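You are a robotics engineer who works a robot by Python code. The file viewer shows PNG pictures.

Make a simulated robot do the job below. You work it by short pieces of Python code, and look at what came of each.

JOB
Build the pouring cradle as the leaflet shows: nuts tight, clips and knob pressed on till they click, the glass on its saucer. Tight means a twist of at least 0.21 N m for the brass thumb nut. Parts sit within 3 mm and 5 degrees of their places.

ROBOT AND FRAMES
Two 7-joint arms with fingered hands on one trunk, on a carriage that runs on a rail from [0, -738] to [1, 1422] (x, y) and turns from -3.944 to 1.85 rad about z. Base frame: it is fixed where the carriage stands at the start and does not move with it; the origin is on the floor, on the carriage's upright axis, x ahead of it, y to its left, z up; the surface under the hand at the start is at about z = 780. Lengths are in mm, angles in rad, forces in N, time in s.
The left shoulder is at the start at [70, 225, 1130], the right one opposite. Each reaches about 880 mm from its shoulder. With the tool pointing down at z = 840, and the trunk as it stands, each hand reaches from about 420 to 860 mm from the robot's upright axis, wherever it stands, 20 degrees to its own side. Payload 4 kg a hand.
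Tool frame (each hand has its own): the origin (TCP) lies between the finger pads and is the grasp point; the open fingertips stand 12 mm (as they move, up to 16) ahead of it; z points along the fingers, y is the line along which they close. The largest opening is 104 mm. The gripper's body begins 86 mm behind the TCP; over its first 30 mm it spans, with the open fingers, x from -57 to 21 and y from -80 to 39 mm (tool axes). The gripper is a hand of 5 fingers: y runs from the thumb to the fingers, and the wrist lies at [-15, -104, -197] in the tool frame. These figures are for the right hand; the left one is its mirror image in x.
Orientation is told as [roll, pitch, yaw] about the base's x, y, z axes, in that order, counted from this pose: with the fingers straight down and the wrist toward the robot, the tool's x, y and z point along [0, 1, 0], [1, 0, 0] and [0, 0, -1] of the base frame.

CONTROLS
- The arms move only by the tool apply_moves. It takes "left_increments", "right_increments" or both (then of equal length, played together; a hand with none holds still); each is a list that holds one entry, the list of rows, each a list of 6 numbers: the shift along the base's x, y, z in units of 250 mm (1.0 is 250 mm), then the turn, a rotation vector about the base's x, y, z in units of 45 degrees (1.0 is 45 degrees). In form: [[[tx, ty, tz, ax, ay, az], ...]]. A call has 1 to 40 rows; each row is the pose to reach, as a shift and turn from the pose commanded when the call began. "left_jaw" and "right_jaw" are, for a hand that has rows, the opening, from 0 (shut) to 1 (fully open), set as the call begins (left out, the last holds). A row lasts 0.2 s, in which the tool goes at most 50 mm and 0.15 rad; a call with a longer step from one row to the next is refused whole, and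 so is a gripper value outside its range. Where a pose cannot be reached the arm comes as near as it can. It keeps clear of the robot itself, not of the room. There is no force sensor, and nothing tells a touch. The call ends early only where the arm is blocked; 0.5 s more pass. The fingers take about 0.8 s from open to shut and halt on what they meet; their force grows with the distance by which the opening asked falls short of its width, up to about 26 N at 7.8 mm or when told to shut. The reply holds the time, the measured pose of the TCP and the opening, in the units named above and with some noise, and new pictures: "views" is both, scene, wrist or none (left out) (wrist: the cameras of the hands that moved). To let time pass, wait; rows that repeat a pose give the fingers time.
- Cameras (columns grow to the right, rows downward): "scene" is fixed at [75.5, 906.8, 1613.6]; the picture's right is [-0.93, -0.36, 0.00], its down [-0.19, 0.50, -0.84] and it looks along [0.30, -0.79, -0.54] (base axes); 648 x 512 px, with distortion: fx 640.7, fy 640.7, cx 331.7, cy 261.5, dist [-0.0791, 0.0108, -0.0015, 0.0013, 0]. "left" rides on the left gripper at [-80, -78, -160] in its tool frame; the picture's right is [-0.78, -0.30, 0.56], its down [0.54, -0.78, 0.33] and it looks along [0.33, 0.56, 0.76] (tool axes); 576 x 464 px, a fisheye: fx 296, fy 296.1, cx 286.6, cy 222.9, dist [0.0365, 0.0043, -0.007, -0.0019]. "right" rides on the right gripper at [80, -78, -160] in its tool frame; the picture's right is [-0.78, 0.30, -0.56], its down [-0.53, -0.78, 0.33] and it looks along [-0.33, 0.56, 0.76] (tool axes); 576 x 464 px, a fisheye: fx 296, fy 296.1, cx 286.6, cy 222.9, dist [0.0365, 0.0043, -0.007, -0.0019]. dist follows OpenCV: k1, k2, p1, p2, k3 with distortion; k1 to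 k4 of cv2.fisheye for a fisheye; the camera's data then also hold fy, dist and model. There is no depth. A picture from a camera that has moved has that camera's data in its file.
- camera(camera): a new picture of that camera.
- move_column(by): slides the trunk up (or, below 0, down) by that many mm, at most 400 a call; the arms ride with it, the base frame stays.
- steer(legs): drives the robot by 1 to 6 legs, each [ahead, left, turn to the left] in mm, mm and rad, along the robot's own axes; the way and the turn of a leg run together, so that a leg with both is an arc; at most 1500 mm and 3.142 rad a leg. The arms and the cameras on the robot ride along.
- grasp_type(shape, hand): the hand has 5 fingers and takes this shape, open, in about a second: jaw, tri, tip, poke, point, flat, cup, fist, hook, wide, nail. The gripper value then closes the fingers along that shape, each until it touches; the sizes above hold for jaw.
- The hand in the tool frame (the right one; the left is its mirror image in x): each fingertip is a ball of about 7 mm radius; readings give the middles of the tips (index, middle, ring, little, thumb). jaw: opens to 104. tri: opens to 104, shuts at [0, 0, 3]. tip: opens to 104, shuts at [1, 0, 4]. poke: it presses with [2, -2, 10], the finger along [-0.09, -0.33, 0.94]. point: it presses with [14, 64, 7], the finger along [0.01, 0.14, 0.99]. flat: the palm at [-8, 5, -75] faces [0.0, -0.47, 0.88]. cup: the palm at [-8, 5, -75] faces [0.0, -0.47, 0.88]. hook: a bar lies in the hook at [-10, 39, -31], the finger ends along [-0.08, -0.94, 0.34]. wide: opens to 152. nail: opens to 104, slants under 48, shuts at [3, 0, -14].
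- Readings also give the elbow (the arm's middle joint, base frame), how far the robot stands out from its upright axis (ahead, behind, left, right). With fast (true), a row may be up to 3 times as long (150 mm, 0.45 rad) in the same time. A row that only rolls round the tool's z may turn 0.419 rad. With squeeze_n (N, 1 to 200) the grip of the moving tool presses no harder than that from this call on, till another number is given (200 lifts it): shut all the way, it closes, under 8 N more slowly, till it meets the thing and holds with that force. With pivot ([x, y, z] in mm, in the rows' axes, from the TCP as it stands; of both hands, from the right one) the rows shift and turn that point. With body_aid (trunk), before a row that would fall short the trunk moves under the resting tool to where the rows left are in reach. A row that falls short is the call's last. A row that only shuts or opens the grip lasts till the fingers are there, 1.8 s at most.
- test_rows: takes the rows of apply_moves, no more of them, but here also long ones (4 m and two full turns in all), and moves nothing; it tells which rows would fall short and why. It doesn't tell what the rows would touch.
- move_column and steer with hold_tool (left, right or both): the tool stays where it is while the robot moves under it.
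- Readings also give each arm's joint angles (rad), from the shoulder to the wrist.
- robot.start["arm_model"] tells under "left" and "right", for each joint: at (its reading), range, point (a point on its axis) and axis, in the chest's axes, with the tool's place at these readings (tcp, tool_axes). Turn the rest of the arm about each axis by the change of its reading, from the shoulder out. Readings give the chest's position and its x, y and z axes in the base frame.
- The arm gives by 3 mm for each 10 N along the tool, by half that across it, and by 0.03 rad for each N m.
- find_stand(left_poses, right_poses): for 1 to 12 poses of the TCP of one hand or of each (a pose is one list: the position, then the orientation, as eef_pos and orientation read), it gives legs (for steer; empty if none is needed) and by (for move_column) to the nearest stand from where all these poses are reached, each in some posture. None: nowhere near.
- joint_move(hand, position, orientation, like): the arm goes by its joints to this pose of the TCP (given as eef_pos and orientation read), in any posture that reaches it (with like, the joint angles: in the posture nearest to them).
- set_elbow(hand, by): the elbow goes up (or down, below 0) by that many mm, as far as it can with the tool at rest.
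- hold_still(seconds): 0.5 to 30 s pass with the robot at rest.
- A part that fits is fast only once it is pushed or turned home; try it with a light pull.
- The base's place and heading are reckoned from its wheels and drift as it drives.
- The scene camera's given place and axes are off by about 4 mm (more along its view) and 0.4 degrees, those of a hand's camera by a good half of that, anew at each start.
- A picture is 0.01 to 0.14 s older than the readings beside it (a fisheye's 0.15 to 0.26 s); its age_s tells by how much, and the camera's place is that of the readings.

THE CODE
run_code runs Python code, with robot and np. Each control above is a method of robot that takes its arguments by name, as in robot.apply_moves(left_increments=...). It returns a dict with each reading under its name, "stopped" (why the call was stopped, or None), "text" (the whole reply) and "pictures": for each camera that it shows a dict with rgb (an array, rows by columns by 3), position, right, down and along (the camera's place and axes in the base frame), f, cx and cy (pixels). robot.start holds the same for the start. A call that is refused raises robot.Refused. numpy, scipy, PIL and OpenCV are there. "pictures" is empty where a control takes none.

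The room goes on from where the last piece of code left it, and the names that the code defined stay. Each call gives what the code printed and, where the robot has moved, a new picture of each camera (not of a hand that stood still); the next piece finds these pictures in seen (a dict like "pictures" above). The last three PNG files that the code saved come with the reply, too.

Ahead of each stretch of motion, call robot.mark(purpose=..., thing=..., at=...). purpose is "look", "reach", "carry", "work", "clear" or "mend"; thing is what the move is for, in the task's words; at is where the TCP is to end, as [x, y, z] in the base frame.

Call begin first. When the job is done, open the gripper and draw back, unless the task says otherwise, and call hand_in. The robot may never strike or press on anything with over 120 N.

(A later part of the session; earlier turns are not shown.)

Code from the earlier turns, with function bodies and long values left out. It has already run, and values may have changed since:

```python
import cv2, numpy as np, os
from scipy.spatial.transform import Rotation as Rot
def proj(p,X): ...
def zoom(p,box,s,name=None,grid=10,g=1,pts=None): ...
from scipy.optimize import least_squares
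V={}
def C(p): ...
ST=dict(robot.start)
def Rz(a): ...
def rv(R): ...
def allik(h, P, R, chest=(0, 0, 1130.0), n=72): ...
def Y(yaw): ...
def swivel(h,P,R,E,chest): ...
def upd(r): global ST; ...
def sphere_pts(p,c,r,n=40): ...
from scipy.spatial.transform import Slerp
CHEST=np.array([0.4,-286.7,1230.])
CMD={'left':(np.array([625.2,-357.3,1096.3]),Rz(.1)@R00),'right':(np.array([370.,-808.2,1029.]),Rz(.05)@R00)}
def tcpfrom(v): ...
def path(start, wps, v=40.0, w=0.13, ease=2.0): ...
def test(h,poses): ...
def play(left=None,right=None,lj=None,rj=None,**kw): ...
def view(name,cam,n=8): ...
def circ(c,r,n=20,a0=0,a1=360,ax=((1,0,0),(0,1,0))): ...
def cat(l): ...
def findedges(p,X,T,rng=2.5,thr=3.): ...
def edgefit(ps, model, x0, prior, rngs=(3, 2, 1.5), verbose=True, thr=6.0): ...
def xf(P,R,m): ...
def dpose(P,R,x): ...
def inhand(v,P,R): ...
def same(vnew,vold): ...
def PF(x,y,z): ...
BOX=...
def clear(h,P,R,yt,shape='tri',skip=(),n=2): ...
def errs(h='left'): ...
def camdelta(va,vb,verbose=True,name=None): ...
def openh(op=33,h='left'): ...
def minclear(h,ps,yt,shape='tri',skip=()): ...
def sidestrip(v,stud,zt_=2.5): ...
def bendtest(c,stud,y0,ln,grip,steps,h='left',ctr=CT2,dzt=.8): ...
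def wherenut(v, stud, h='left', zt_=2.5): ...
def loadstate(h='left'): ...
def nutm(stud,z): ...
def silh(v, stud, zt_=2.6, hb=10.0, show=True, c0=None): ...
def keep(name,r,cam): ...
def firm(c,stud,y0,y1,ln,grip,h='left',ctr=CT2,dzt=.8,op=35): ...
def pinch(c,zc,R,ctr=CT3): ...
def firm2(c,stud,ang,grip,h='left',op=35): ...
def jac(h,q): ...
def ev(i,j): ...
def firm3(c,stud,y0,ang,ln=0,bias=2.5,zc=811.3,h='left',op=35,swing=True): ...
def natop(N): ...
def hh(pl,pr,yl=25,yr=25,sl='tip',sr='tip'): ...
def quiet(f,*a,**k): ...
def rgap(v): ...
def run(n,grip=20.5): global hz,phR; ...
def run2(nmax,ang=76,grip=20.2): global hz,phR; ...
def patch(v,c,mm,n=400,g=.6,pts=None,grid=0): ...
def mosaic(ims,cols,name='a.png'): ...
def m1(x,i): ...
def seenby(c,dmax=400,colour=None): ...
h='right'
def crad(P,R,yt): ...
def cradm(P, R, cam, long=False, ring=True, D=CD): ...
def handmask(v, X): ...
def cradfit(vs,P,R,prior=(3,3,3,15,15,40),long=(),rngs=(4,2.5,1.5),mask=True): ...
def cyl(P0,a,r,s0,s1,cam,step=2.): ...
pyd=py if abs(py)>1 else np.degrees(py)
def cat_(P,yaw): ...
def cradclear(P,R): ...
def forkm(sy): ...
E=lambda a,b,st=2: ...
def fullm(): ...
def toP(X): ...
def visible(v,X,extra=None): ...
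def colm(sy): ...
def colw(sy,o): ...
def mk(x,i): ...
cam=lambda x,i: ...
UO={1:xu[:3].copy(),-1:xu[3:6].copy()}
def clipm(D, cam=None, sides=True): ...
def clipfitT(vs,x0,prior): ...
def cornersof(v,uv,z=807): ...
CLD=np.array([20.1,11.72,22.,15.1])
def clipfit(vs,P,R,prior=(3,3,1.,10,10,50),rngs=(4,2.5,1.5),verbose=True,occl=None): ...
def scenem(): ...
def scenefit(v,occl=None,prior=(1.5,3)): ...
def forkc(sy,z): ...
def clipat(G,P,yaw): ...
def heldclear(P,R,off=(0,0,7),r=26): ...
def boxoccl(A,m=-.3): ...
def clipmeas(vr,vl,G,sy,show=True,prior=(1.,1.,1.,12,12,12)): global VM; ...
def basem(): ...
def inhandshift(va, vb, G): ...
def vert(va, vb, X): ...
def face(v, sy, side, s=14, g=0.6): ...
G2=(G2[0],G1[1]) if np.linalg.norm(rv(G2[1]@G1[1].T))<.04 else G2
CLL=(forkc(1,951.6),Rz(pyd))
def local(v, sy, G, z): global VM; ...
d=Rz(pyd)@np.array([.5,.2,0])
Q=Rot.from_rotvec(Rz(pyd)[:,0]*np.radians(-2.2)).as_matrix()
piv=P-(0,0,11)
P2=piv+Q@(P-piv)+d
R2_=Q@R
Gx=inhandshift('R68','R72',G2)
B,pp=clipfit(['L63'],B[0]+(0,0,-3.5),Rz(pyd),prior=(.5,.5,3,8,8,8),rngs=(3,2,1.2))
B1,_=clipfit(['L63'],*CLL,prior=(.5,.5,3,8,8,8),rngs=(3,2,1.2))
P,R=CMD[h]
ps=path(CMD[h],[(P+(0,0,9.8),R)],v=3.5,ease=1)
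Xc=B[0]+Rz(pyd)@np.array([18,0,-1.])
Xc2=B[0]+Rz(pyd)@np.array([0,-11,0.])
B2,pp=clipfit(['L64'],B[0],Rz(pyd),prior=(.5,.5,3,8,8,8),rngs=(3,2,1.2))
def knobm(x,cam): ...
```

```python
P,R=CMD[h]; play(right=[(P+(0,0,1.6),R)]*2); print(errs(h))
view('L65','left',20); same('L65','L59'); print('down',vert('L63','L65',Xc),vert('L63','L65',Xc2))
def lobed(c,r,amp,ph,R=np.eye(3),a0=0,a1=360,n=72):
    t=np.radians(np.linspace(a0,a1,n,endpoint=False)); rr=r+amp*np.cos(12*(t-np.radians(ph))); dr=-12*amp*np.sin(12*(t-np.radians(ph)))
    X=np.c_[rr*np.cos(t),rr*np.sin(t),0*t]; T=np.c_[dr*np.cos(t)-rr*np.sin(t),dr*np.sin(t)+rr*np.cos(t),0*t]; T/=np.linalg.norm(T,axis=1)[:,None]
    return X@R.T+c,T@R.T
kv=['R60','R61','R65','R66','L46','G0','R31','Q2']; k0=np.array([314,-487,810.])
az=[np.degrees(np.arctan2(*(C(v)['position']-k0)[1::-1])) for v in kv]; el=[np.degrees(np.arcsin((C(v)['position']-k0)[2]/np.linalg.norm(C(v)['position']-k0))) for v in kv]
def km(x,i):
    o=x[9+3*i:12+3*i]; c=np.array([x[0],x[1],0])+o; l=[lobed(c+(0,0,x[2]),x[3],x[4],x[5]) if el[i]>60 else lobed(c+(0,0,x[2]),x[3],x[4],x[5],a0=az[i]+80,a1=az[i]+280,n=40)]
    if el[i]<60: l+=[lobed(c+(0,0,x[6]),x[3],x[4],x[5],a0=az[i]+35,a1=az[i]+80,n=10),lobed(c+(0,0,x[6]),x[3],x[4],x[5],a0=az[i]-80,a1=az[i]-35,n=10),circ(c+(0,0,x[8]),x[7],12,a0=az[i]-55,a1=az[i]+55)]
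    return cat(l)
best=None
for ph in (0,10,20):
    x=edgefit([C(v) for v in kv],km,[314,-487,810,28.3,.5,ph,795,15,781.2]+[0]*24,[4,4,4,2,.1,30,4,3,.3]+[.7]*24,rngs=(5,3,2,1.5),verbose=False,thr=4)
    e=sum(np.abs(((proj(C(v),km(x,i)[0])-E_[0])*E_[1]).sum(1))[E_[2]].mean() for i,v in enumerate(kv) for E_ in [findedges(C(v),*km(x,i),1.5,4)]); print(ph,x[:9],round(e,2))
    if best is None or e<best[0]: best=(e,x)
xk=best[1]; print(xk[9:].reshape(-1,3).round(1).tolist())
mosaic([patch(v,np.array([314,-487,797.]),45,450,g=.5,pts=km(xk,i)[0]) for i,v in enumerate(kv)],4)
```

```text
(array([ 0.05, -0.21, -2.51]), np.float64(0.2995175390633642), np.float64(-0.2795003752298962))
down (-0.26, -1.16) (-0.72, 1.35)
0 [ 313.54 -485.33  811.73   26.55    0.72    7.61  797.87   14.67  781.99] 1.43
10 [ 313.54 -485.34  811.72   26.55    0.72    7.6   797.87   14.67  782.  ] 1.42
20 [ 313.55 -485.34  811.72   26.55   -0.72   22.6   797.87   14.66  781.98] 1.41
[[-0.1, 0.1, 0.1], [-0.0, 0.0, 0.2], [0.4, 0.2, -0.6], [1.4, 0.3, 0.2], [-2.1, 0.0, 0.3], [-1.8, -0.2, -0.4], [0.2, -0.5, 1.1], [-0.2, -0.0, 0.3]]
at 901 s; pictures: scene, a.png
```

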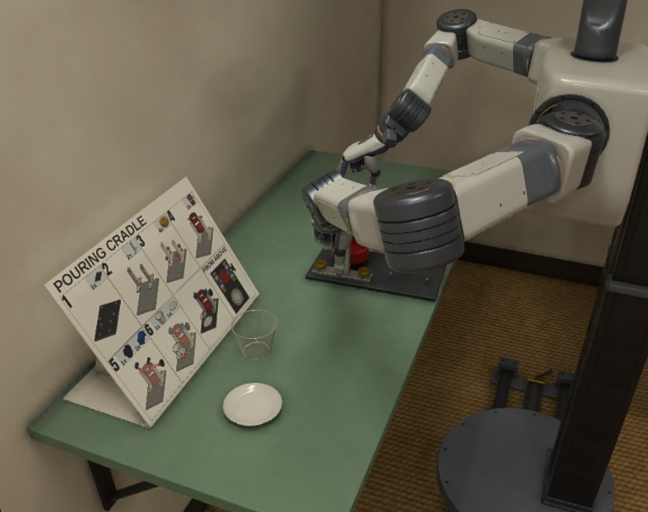

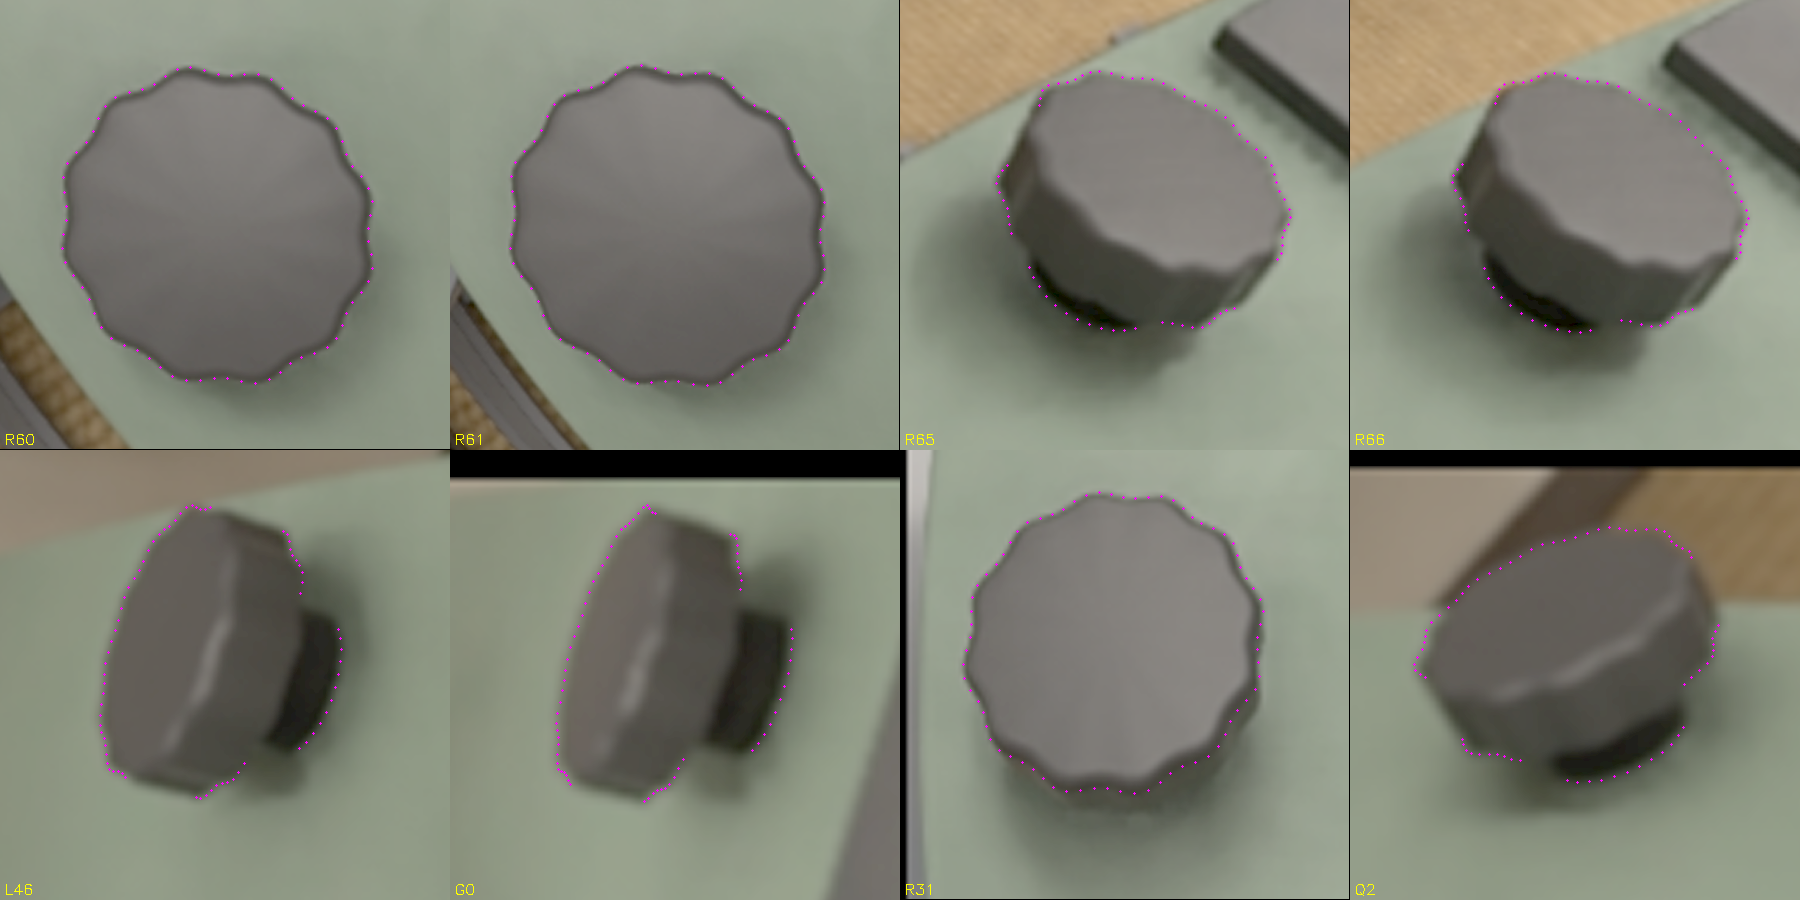

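```python
view('R74',h,16); inhandshift('R68','R74',G2)
B3,pp=clipfit(['L65'],B[0],Rz(pyd),prior=(.5,.5,3,8,8,8),rngs=(3,2,1.2)); print(toP(B3[0])-toP(forkc(-1,0)))
for a,b in (('R72','R73'),('R73','R74')): camdelta(a,b)
print(ST['right_fingertips'],ST['right_eef_pos'],CMD[h][0])
mosaic([patch(v,forkc(-1,945),32,500,g=.6) for v in ('L63','L64','L65')]+[zoom(C(v),(215,230,315,330),5,g=.6) for v in ('R72','R73','R74')],3)
```

```text
shift in hand [ 0.71 -0.12 -1.55] [0.   0.82 0.65]
fit [ -1.23  -0.06   0.25 -40.08  -1.25  -0.43] sd [0.34 0.51 0.23 9.54 6.41 7.58] n 35 med 0.08 out 0
[  0.14   0.22 951.69]
hand moved [-0.52 -0.53  0.98] turned mrad [-1.9   6.55 -0.48] sd [0.27 0.28 0.17] n 77 med 0.11
hand moved [ 0.   -0.11  0.91] turned mrad [ 0.68 -0.84  0.4 ] sd [0.19 0.21 0.14] n 80 med 0.06
[[9.1, 24.8, 3.9], [-8.0, 24.4, 5.0], [-25.2, -5.0, -64.3], [-37.1, -7.0, -69.8], [1.3, -27.0, 2.3]] [500.3, -362.5, 946.2] [ 500.26 -362.09  949.21]
at 901 s; pictures: a.png
```

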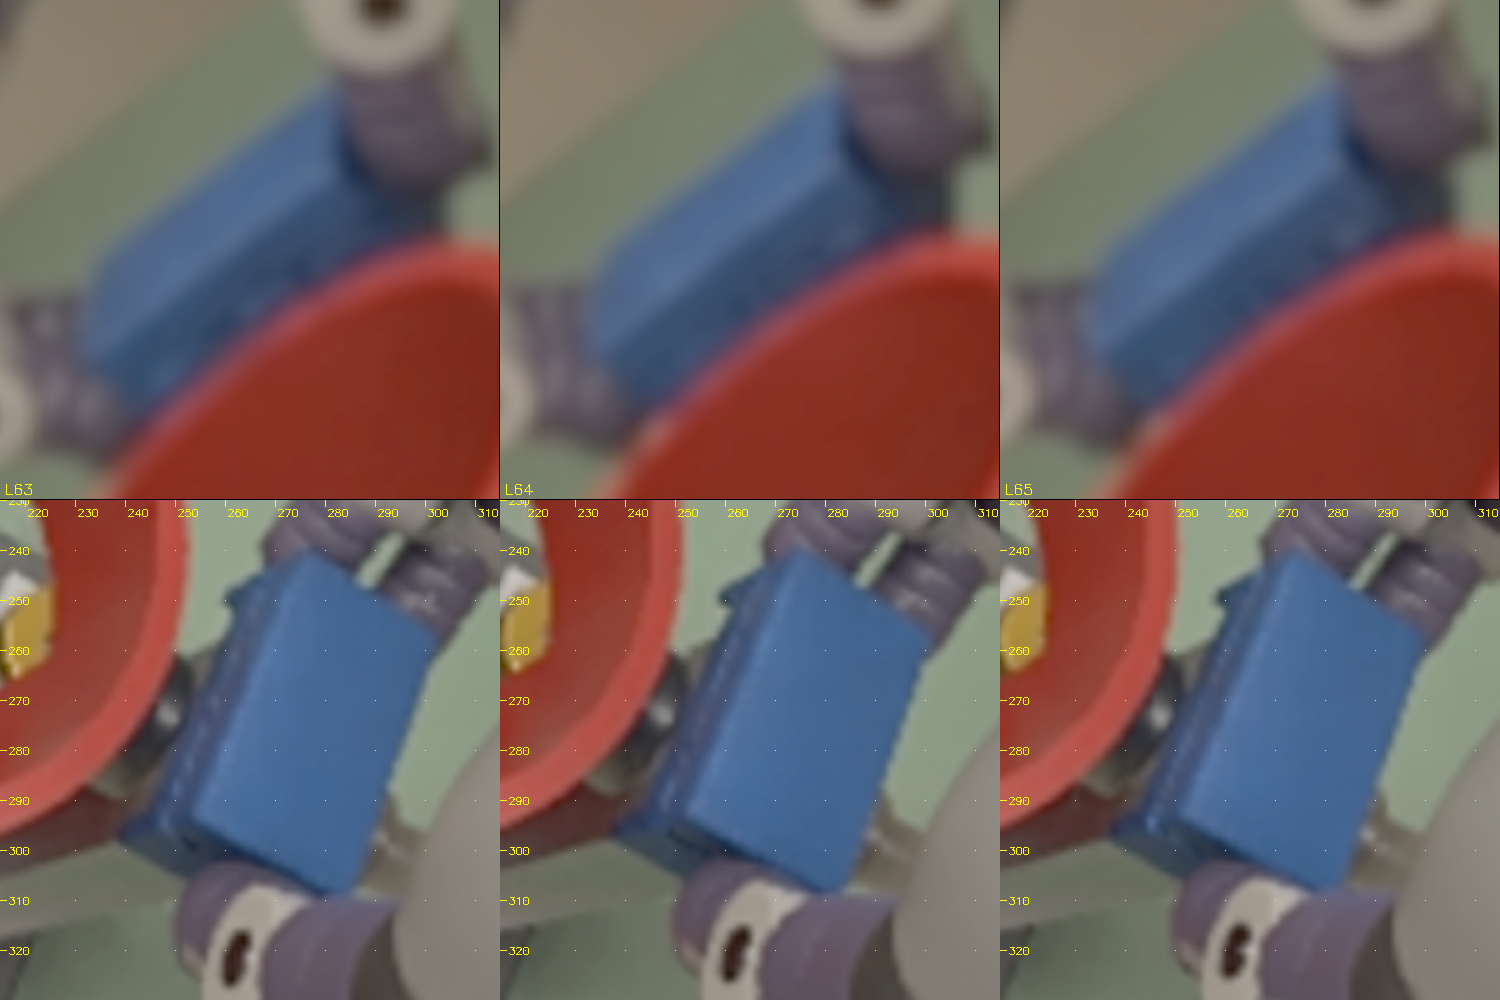

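```python
BOX['clipR']=((.5,-61.7,940),(20,12,11))
tip=PF(0,-96,924)
print(seenby(tip,420))
mosaic([patch(v,tip,26,500,g=.7,grid=10) for v in ('R60','R65','R66','R63','R64','R2')],3)
```

```text
[('R1', 344, 14, -51), ('L2', 334, 139, -79), ('L3', 335, 138, -79), ('R3', 369, 85, -55), ('R13', 279, 109, -48), ('R14', 235, 108, -37), ('R15', 196, 32, -67), ('R16', 195, 37, -65), ('R17', 196, 37, -65), ('R18', 198, 35, -64), ('R19', 197, 33, -66), ('R20', 197, 29, -63), ('R21', 184, 26, -64), ('R22', 187, 40, -64), ('R23', 186, 39, -64), ('R24', 179, 36, -63), ('R25', 259, 47, -23), ('R26', 259, 47, -22), ('R27', 258, 47, -22), ('L13', 266, -101, -13), ('Rh', 259, 47, -22), ('L14', 268, -101, -11), ('Lr', 267, -101, -11), ('Lb', 267, -101, -11), ('Lc', 268, -101, -11), ('Ld', 266, -101, -12), ('G0', 324, -54, 4), ('G1', 332, -61, 4), ('G2', 335, -67, 4), ('G3', 331, -75, 4), ('G4', 331, -75, 4), ('G5', 315, -48, 4), ('Lq', 266, -101, -12), ('L21', 91, -37, -46), ('R30', 258, 47, -22), ('Pa', 155, -107, -19), ('Pg', 153, -108, -19), ('Q0', 143, 61, -4), ('Q1', 333, -76, 4), ('Q2', 150, -105, -19), ('Q9', 152, -104, -19), ('L33', 276, -35, 1), ('R31', 259, 47, -22), ('L34', 277, -34, 3), ('L35', 331, -78, 3), ('Gp', 333, -76, 4), ('L40', 331, -75, 4), ('R40', 259, 47, -22), ('Qi', 267, -91, -10), ('Qg', 168, 41, -4), ('Qo', 166, 41, -4), ('L44', 228, -14, 1), ('R44', 259, 47, -22), ('L45', 228, -14, 3), ('R45', 259, 47, -22), ('L46', 228, -45, 4), ('R47', 154, 68, 4), ('Rq', 154, 68, 6), ('R54', 289, -64, -49), ('R55', 274, -63, -46), ('R56', 266, -63, -44), ('R57', 261, -63, -43), ('R58', 261, -63, -43), ('R60', 205, 23, -19), ('R63', 320, -69, -39), ('R64', 313, -68, -37), ('Rp0', 310, -68, -37), ('Rp1', 310, -68, -37), ('Rp2', 310, -68, -36), ('Rp3', 308, -68, -36), ('Rp4',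 308, -68, -36), ('R65', 349, 69, -9), ('R66', 343, 69, -6), ('R67', 345, 69, -6), ('R68', 243, -52, -56), ('R69', 234, -51, -56), ('R70', 233, -51, -55), ('R71', 228, -49, -57), ('R72', 226, -51, -54), ('R73', 227, -51, -54), ('R74', 228, -51, -54)]
at 901 s; pictures: a.png
```

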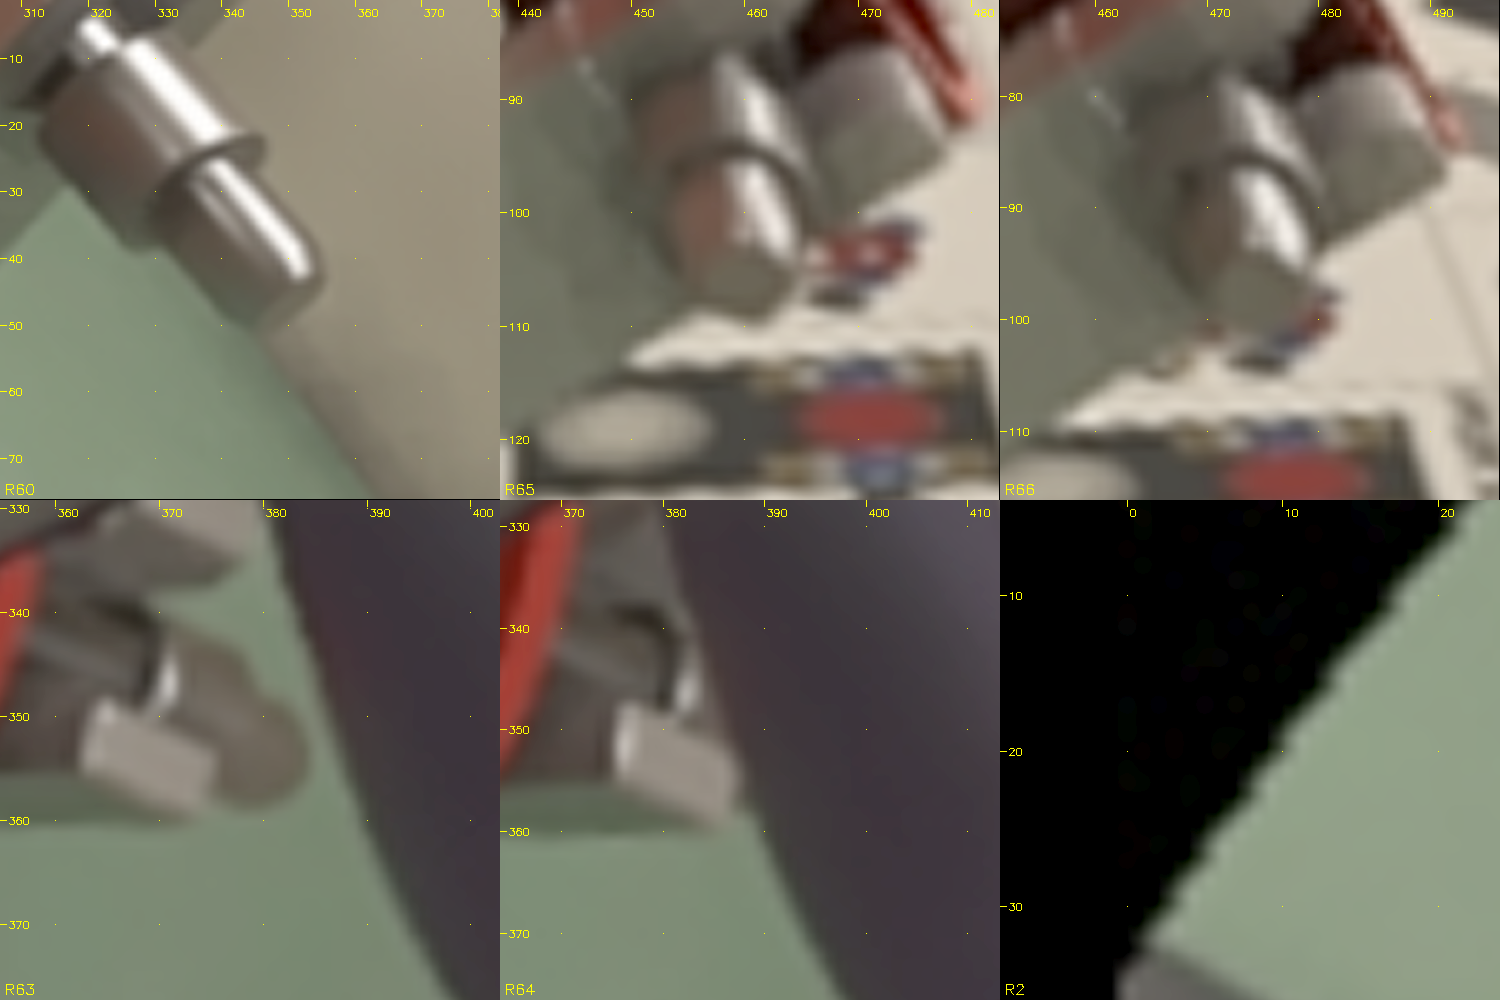

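```python
KB=np.array([313.55,-485.35,811.7]); KN=Rz(pyd)@np.array([[0,1,0],[0,0,1.],[1,0,0]]); print(KN.round(2))
def follow_ik(h,ps,sw):
    out=[]
    for P,R in ps:
        sol=[s for s in allik(h,P,R,CHEST,n=120) if s[0][5]<0 and abs(swivel(h,P,R,s[1],CHEST)-sw)<2]
        out.append(max(sol,key=lambda s:s[2]) if sol else None)
    return out
for yp in (7.6,37.6,67.6):
    s0=(KB+(0,0,-3.5),Y(yp)); mid=Slerp([0,1],Rot.from_matrix([Y(yp),KN]))
    wps=[(KB+(0,0,25),Y(yp),14.),(np.array([400,-510,905.]),mid(.45).as_matrix(),40.),(PF(0,-175,924),KN,40.)]
    ps=path(s0,wps); print(yp,len(ps))
    for sw in (45,):
        for p,s in list(zip(ps,follow_ik(h,ps,sw)))[::2]: print('  ',p[0].round(0),None if s is None else (s[0].round(1),round(s[2],2)))
```

```text
[[ 0.    1.   -0.06]
 [ 0.    0.06  1.  ]
 [ 1.    0.    0.  ]]
7.6 17
   [ 314. -485.  812.] (array([-0.4,  0.7, -0.4,  2.5,  0. , -1.2,  0.7]), np.float64(0.06))
   [ 317. -486.  834.] (array([-0.4,  0.7, -0.3,  2.5,  0.1, -1.2,  0.7]), np.float64(0.01))
   [ 341. -493.  858.] (array([-0.5,  0.6, -0. ,  2.5,  0.5, -1.2,  0.5]), np.float64(0.05))
   [ 371. -502.  882.] (array([-0.4,  0.6,  0.2,  2.3,  0.9, -1.2,  0.3]), np.float64(0.16))
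   [ 401. -507.  903.] (array([-0.3,  0.6,  0.2,  2.2,  1.2, -1.1,  0.3]), np.float64(0.32))
   [ 431. -499.  911.] (array([-0.2,  0.6,  0.2,  2. ,  1.5, -1. ,  0.2]), np.float64(0.49))
   [ 461. -488.  916.] (array([-0.1,  0.6,  0.1,  1.8,  1.7, -0.9,  0.1]), np.float64(0.67))
   [ 491. -477.  921.] (array([-0. ,  0.6, -0.1,  1.7,  2. , -0.9,  0. ]), np.float64(0.83))
   [ 506. -472.  924.] (array([ 0. ,  0.6, -0.1,  1.6,  2.2, -0.9, -0.1]), np.float64(0.68))
37.6 17
   [ 314. -485.  812.] (array([-0.5,  0.6, -0.1,  2.4,  0.6, -1.1, -0.2]), np.float64(0.13))
   [ 317. -486.  835.] (array([-0.5,  0.6, -0. ,  2.4,  0.7, -1.2, -0.2]), np.float64(0.09))
   [ 342. -494.  859.] (array([-0.4,  0.6,  0.1,  2.3,  1. , -1.2, -0.2]), np.float64(0.18))
   [ 372. -502.  883.] (array([-0.3,  0.6,  0.2,  2.2,  1.3, -1.2, -0.1]), np.float64(0.32))
   [ 402. -507.  903.] (array([-0.2,  0.6,  0.2,  2. ,  1.5, -1.2, -0.1]), np.float64(0.47))
   [ 432. -499.  911.] (array([-0.1,  0.6,  0.1,  1.9,  1.7, -1.1, -0.1]), np.float64(0.62))
   [ 461. -488.  916.] (array([-0.1,  0.6,  0. ,  1.7,  1.9, -1. , -0. ]), np.float64(0.76))
   [ 491. -477.  921.] (array([-0. ,  0.6, -0.1,  1.6,  2.1, -0.9, -0.1]), np.float64(0.79))
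   [ 506. -472.  924.] (array([ 0. ,  0.6, -0.1,  1.6,  2.2, -0.9, -0.1]), np.float64(0.68))
67.6 19
   [ 314. -485.  812.] (array([-0.4,  0.6, -0. ,  2.3,  1. , -1.3, -0.8]), np.float64(0.25))
   [ 316. -486.  834.] (array([-0.3,  0.6, -0. ,  2.3,  1. , -1.4, -0.7]), np.float64(0.22))
   [ 338. -492.  856.] (array([-0.2,  0.6,  0.1,  2.2,  1.3, -1.4, -0.6]), np.float64(0.32))
   [ 364. -500.  876.] (array([-0.2,  0.6,  0.1,  2.1,  1.5, -1.4, -0.6]), np.float64(0.45))
   [ 389. -507.  897.] (array([-0.1,  0.6,  0.1,  1.9,  1.6, -1.4, -0.5]), np.float64(0.59))
   [ 415. -504.  908.] (array([-0.1,  0.7,  0.1,  1.8,  1.8, -1.3, -0.4]), np.float64(0.71))
   [ 441. -495.  912.] (array([-0. ,  0.6,  0. ,  1.7,  1.9, -1.2, -0.3]), np.float64(0.81))
   [ 467. -486.  917.] (array([-0. ,  0.6,  0. ,  1.6,  2. , -1.1, -0.2]), np.float64(0.88))
   [ 493. -476.  922.] (array([ 0. ,  0.6, -0.1,  1.6,  2.1, -1. , -0.1]), np.float64(0.73))
   [ 506. -472.  924.] (array([ 0. ,  0.6, -0.1,  1.6,  2.2, -0.9, -0.1]), np.float64(0.68))
at 901 s; pictures: none, as the robot has not moved
```

```python
robot.mark(purpose='clear',thing='clip',at=(CMD[h][0]+(0,0,40)).round(0).tolist())
openh(69,h); RK=Y(52.6)
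P,R=CMD[h]
wps=[(P+(0,0,36),R,20.),(np.array([440,-440,975.]),Y(25),40.),(np.array([340,-482,880.]),Y(48),40.),(KB+(0,0,20),RK,25.)]
ps=path(CMD[h],wps); print([clear(h,*p,42,n=1,skip=('clipR',)) for p in ps],test(h,ps))
robot.mark(purpose='reach',thing='knob',at=(KB+(0,0,-3.5)).round(0).tolist())
play(right=ps); print(ST['t'],ST['right_elbow'],ST['right_joint angles'])
print([ (sw,[round(s[1][2]) for s in follow_ik(h,[CMD[h]],sw) if s]) for sw in (35,45,55)])
```

```text
['8.1:ring/idx', '17.9:ring/idx', '31.2:ring/idx', '29.0:colR/idx', '34.5:axle/idx', '32.9:axle/idx', '45.9:axle/mid', '64.4:axle/mid', '88.4:axle/mid', '82.7:table/idx', '61.1:table/idx', '45.8:table/idx', '40.1:table/idx'] every row is in reach
905.8 [171.2, -838.2, 1195.7] [1.356, 1.306, -2.217, 2.372, 0.387, -0.499, 0.705]
[(35, [940]), (45, [961]), (55, [995])]
at 906 s; pictures: scene, right
```

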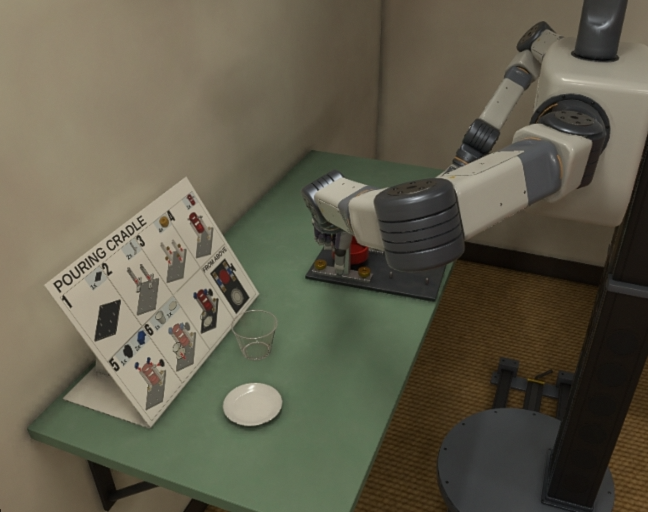

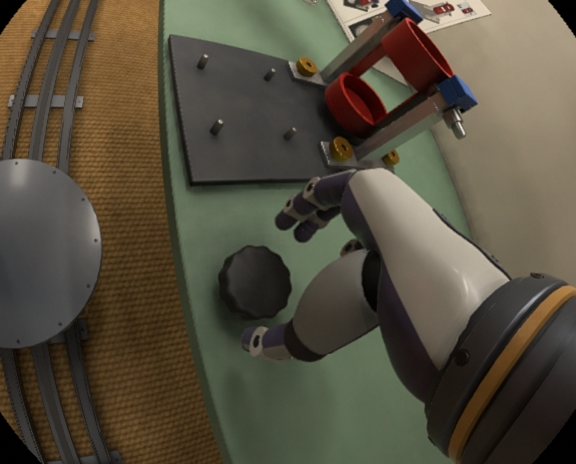

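```python
r=upd(robot.set_elbow(hand='right',by=-245)); print(r['text'][:300]); print(ST['t'],ST['right_elbow'],ST['right_joint angles'],errs(h),ST['chest position'])
CMD[h]=(CMD[h][0],CMD[h][1])
view('R75',h,16); VM=2; scenefit('R75'); Pt,Rt=tcpfrom('R75'); print('tcp-cmd',Pt-CMD[h][0],1e3*rv(Rt@CMD[h][1].T))
KD=dict(r=26.55,amp=.72,th=13.9,rh=14.7,L=30.5)
def knobm(cam,D=KD):
    # in the knob's frame: origin in the middle of its outer face, the hub toward -z, a lobe on x
    az=np.degrees(np.arctan2(cam[1],cam[0])); rho=np.hypot(cam[0],cam[1])
    near=lambda z,a0,a1,n:lobed((0,0,z),D['r'],D['amp'],0,a0=az+a0,a1=az+a1,n=n)
    if cam[2]>0: l=[near(0,85,275,40),near(-D['th'],-75,75,30)]
    else: l=[near(0,-75,75,30),near(-D['th'],85,275,40)]
    return cat(l)
def knobfit(vs,P,R,prior=(3,3,.2,5,5,50),rngs=(4,2.5,1.5),verbose=True,occl=None):
    ms=[]
    for v in vs:
        m=knobm(R.T@(C(v)['position']-P)); k=visible(v,xf(P,R,m)[0],occl); ms.append((m[0][k],m[1][k]))
    x=edgefit([C(v) for v in vs],lambda x,i:xf(*dpose(P,R,x),ms[i]),[0]*6,prior,rngs=rngs,thr=4.,verbose=verbose); A=dpose(P,R,x)
    return A,[xf(*A,m)[0] for m in ms]
A,pp=knobfit(['R75'],KB,Rz(7.6)); print(A[0],np.degrees(rv(A[1])))
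mosaic([patch('R75',A[0],50,700,g=.5,pts=pp[0])],1)
```

```text
t: 909.1
left_eef_pos: [440.8, -85.2, 927.6]
left_orientation: [0.001, -0.002, -1.29]
left_width: 37.1
left_shape: tip
left_fingertips: [[0.0, 24.9, 3.7], [8.8, -4.2, -46.9], [24.8, -7.3, -54.9], [35.7, -7.8, -61.9], [0.3, -25.9, 3.2]]
left_joint angles: [1.634, 1.162, -1.99, 2.04, 1.808, -0.665, -0
909.1 [8.5, -770.6, 1019.5] [-0.38, 0.88, -0.183, 2.368, 0.853, -1.025, -0.271] (array([ 0.7 , -1.66, -1.16]), np.float64(1.9568127987114508), np.float64(0.5288418128461627)) [1.3, -287.4, 1230.3]
R75 dv [-0.67 -0.32 -0.4  -0.06  0.18  1.89] n 217 med 0.21
tcp-cmd [-0.45 -0.82 -0.71] [-1.03  2.07  0.07]
fit [-0.93  0.22 -0.08  0.06 11.26 -2.25] sd [ 0.14  0.1   0.23  4.82 11.05  8.94] n 62 med 0.11 out 3
[ 312.62 -485.13  811.62] [0.05 0.64 7.47]
at 909 s; pictures: scene, a.png
```

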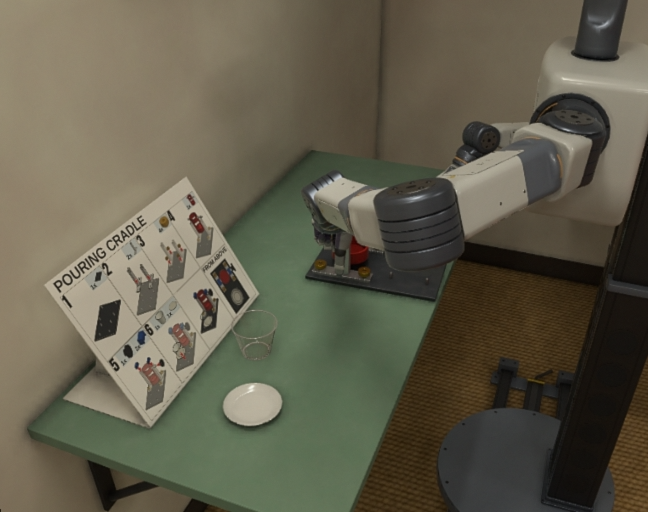

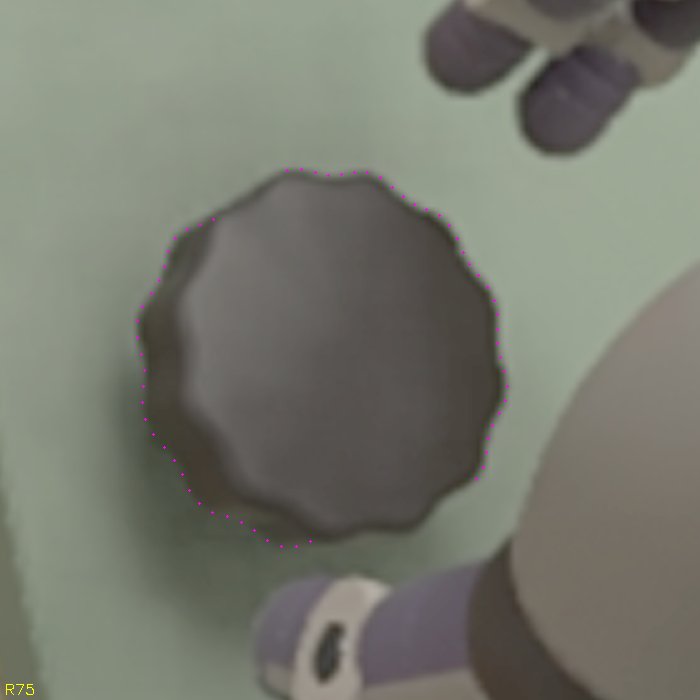

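```python
tgt=A[0]+(0,0,-6.2+3.6)-(Pt-CMD[h][0])-RK@np.array([0,.1,0]); RK=Y(52.5); print(tgt)
dn=path(CMD[h],[(tgt,RK)],v=10)
mid=Slerp([0,1],Rot.from_matrix([RK,KN]))
def carry(s0): return path(s0,[(s0[0]+(0,0,26),RK,14.),(np.array([400,-515,905.]),mid(.45).as_matrix(),40.),(PF(0,-165,924),KN,40.)])
cp=carry(dn[-1]); print(test(h,dn+cp+path(cp[-1],[(PF(0,-112,924),KN)],v=25)))
play(right=dn+[dn[-1]]); print(ST['right_elbow'],errs(h))
view('R76',h,16); V['R76']['dv']=V['R75']['dv'].copy(); scenefit('R76'); VM=0
A,pp=knobfit(['R76'],A[0],Rz(7.5)); print(A[0],np.degrees(rv(A[1])),'in hand',inhand('R76',*A)[0],ST['right_fingertips'])
mosaic([patch('R76',A[0],50,700,g=.5,pts=pp[0])],1)
```

```text
[ 313.01 -484.39  809.73]
every row is in reach
[5.8, -766.1, 1011.9] (array([ 0.99, -0.31, -0.48]), np.float64(3.702141468928775), np.float64(1.5520063565725557))
R76 dv [-0.12  0.02 -0.32 -0.03  1.05  1.35] n 230 med 0.26
fit [ 0.34  0.26 -1.18  0.58  1.87 -2.18] sd [0.28 0.15 0.5  4.98 5.87 9.88] n 47 med 0.14 out 2
[ 312.96 -484.87  810.44] [0.04 0.1  7.38] in hand [ 0.41 -0.77 -0.64] [[9.4, 42.7, 4.3], [-8.1, 42.3, 4.0], [-25.3, -6.9, -55.5], [-36.0, -7.6, -61.1], [0.2, -43.3, 2.6]]
at 910 s; pictures: scene, right, a.png
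```

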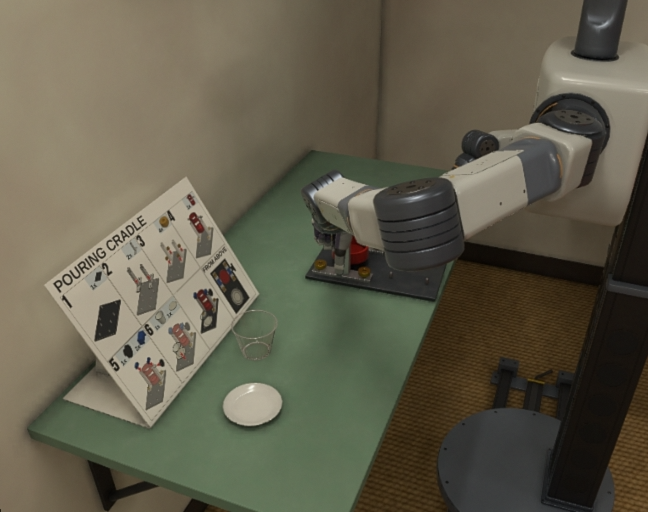

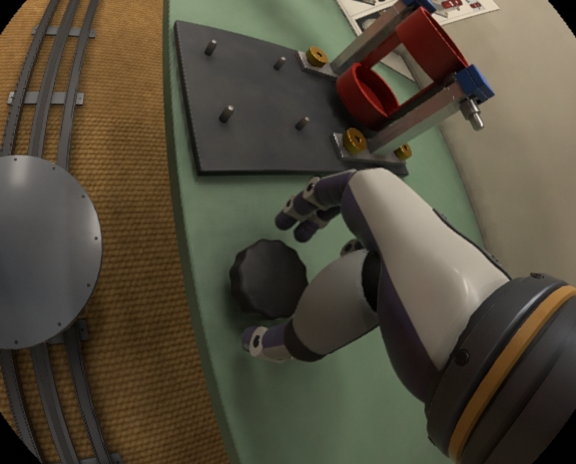

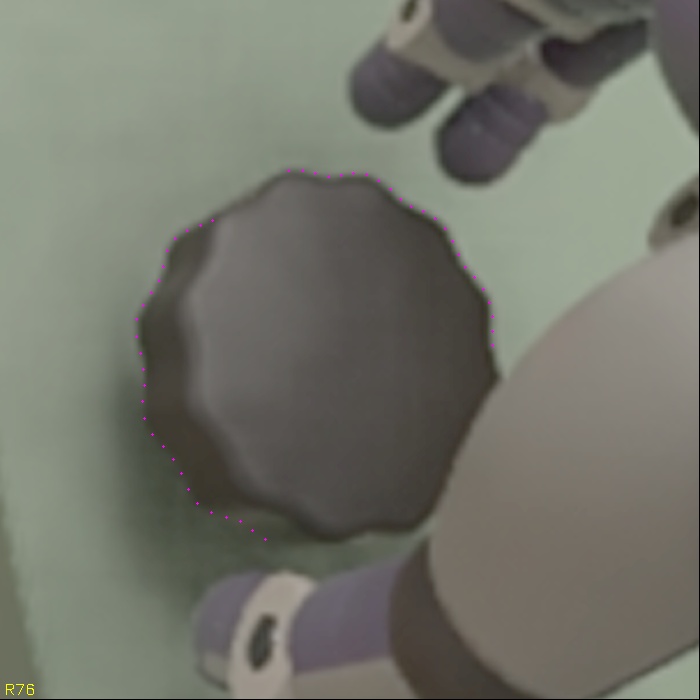

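```python
P,R=CMD[h]; play(right=[(P+R@np.array([.7,-.9,1.]),R)]*4,rj=.428); print(ST['right_width'],ST['right_fingertips'],errs(h))
view('R77',h,20); V['R77']['dv']=V['R76']['dv'].copy(); VM=2; scenefit('R77'); VM=0
def knobfit(vs,P,R,prior=(3,3,.2,5,5,50),rngs=(4,2.5,1.5),verbose=True,occl=None,hard=True):
    ms=[]
    for v in vs:
        m=knobm(R.T@(C(v)['position']-P)); k=visible(v,xf(P,R,m)[0],occl); ms.append((m[0][k],m[1][k]))
    x=edgefit2([C(v) for v in vs],lambda x,i:xf(*dpose(P,R,x),ms[i]),[0]*6,prior,rngs=rngs,thr=4.,verbose=verbose); A=dpose(P,R,x)
    return A,[xf(*A,m)[0] for m in ms]
def edgefit2(ps,model,x0,prior,rngs=(3,2,1.5),verbose=True,thr=6.,sig=.5):
    # as edgefit, but the priors stay Gaussian
    x=np.array(x0,float); x00=x.copy(); prior=np.array(prior,float)
    for rg in rngs:
        E_=[findedges(p,*model(x,i),rg,thr) for i,p in enumerate(ps)]
        def f(x):
            r=np.concatenate([(((proj(p,model(x,i)[0])-e[0])*e[1]).sum(1)/sig)[e[2]] for i,(p,e) in enumerate(zip(ps,E_))])
            return np.r_[np.sign(r)*np.sqrt(np.log1p(r*r)),(x-x00)/prior]
        s=least_squares(f,x); x=s.x
    sd=np.sqrt(np.diag(np.linalg.inv(s.jac.T@s.jac)))
    if verbose: print('fit',x,'sd',sd,'n',len(s.fun)-len(x),'med %.2f'%(np.median(np.abs(s.fun[:-len(x)]))*sig))
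    return x
A,pp=knobfit(['R77'],np.array([312.6,-485.1,811.7]),Rz(7.5),prior=(2,2,.3,4,4,50)); GK=inhand('R77',*A); print(A[0],np.degrees(rv(A[1])),'in hand',GK[0])
mosaic([patch('R77',A[0],50,700,g=.5,pts=pp[0])],1)
```

```text
44.4 [[8.7, 28.8, 4.0], [-9.1, 28.8, 4.1], [-24.8, -7.3, -60.3], [-34.7, -8.1, -67.0], [-0.2, -31.1, 3.0]] (array([1.95, 1.06, 0.44]), np.float64(3.702141468928775), np.float64(2.1415159610474963))
R77 dv [-1.5   0.92  0.58 -1.17  0.07  1.15] n 227 med 0.26
fit [ 0.77  0.99 -0.14  0.03  1.77  5.78] sd [ 0.17  0.14  0.26  3.94  3.81 12.38] n 40 med 0.20
[ 313.37 -484.11  811.56] [0.01 0.1  7.83] in hand [-0.47  0.13 -3.85]
at 912 s; pictures: scene, right, a.png
```

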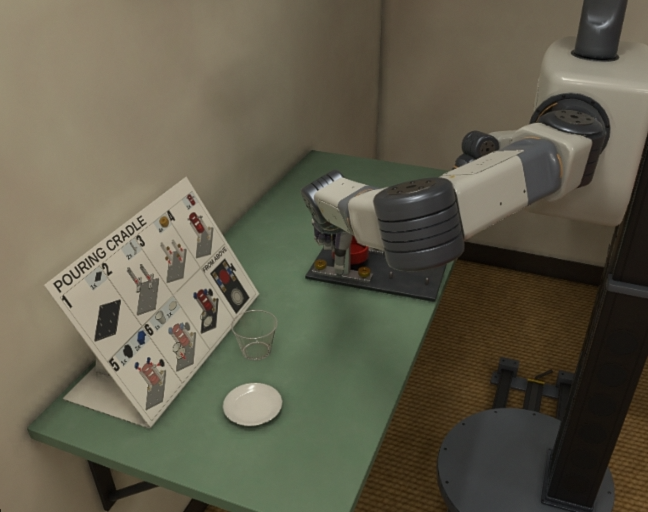

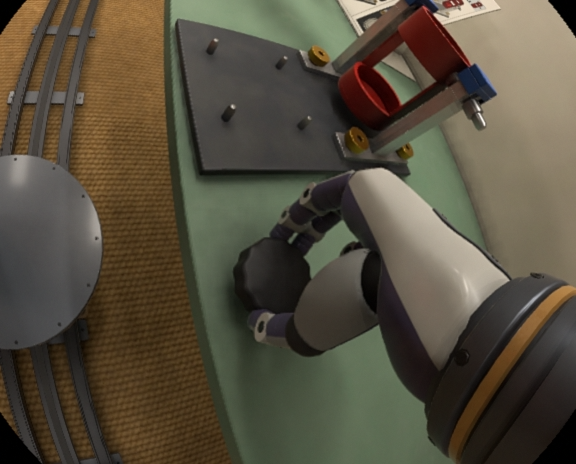

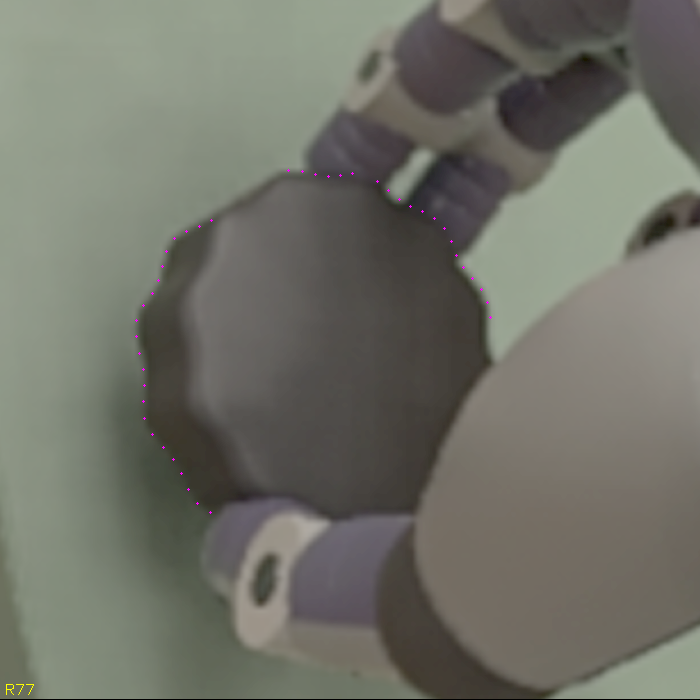

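```python
play(right=[CMD[h]]*2,rj=.392); print(ST['right_width'],ST['right_fingertips'],errs(h))
view('R78',h,20); same('R78','R77')
A2,pp=knobfit(['R78'],*A,prior=(2,2,.3,4,4,50)); print(A2[0]-A[0],np.degrees(rv(A2[1])),'in hand',inhand('R78',*A2)[0])
Pt,Rt=tcpfrom('R78'); tp=np.vstack([sphere_pts(C('R78'),Pt+Rt@np.array(ST['right_fingertips'][i]),7,24) for i in (0,1,4)])
mosaic([patch('R77',A[0],50,700,g=.5),patch('R78',A[0],50,700,g=.5,pts=np.vstack([pp[0],tp]))],2)
```

```text
42.7 [[9.0, 27.9, 4.0], [-9.4, 28.5, 4.5], [-25.6, -5.8, -65.9], [-36.3, -5.9, -69.2], [-1.0, -32.1, 3.2]] (array([1.94, 1.43, 0.88]), np.float64(3.702141468928775), np.float64(1.7355046720052654))
fit [-0.65 -1.3  -0.14 -0.14  1.23 14.22] sd [ 0.17  0.14  0.27  3.96  3.83 12.85] n 34 med 0.17
[-0.65 -1.3  -0.14] [0.   0.17 8.65] in hand [-0.74 -1.3  -3.71]
at 913 s; pictures: scene, a.png
```

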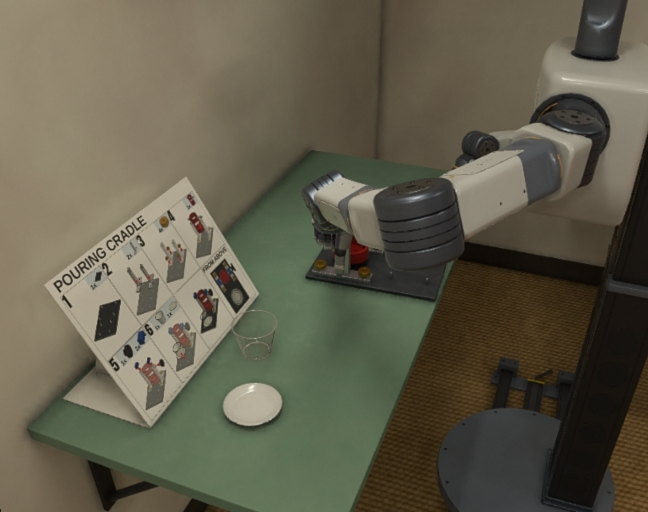

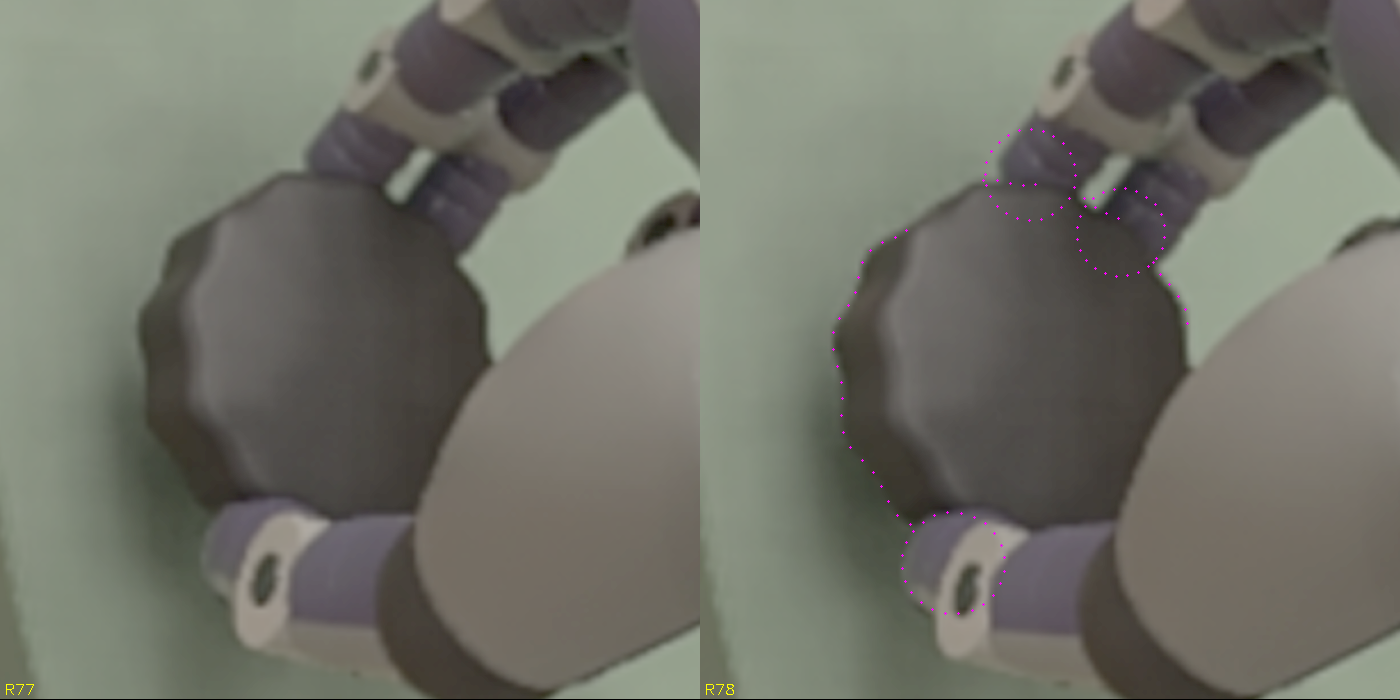

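```python
GK=inhand('R78',*A2); ey=Rz(pyd)[:,1]
a=KN@GK[1][:,2]; Q=Rot.align_vectors([-ey],[a])[0].as_matrix(); RKN=Q@KN; print(np.degrees(rv(Q)))
def knobat(x,y,z): return PF(x,y,z)-RKN@GK[0],RKN
s0=CMD[h]; mid=Slerp([0,1],Rot.from_matrix([s0[1],RKN]))
ps=path(s0,[(s0[0]+(0,0,26),s0[1],14.),(np.array([400,-520,905.]),mid(.48).as_matrix(),40.),knobat(-10,-178,924)+(40.,),knobat(.6,-158.5,924)+(16.,)])
print([heldclear(*p,off=(0,0,12),r=30) for p in ps],minclear(h,ps,32),test(h,ps))
robot.mark(purpose='carry',thing='knob',at=knobat(.6,-118,924)[0].round(0).tolist())
play(right=ps+[ps[-1]]); print(ST['t'],ST['right_elbow'],ST['right_joint angles'],errs(h),ST['right_width'],ST['right_fingertips'])
view('R79',h,20); view('L66','left',20); same('L66','L59')
Pt,Rt=tcpfrom('R79'); A0=(Pt+Rt@GK[0],Rt@GK[1]); print(toP(A0[0]))
def axm(o,cam):
    # the long axle's outer collar and tip; o: its offset (x, y, z) from the plan
    P0=PF(o[0],o[1],924+o[2]); return cat([cyl(P0,ey,8.3,-87.5,-76,cam,1.5),cyl(P0,ey,6,-100.5,-91,cam,1.5)])
mosaic([patch(v,PF(0,-115,924),70,800,g=.55,pts=np.vstack([xf(*A0,knobm(A0[1].T@(C(v)['position']-A0[0])))[0],axm((.5,0,0),C(v)['position'])[0],xf(forkc(-1,951.6),Rz(pyd),clipm(CLD))[0],colw(-1,UO[-1])[0]])) for v in ('R79','L66')],2)
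```

```text
[-0.14 -0.01  0.04]
[178, 178, 175, 168, 162, 151, 140, 130, 120, 109, 95, 80, 66, 53, 42, 32, 22, 13, 9] 20.9:table/idx every row is in reach
917.1 [95.2, -664.8, 927.0] [0.014, 0.468, -0.059, 1.588, 2.033, -0.922, 0.009] (array([ 0.49,  0.85, -0.88]), np.float64(-0.6159690108703202), np.float64(-0.11876729225919452)) 43.6 [[9.0, 27.9, 4.0], [-7.5, 27.7, 3.5], [-24.8, -4.1, -66.3], [-36.4, -7.0, -71.3], [0.2, -31.8, 3.0]]
[   1.34 -157.39  923.75]
at 917 s; pictures: scene, right, a.png
```

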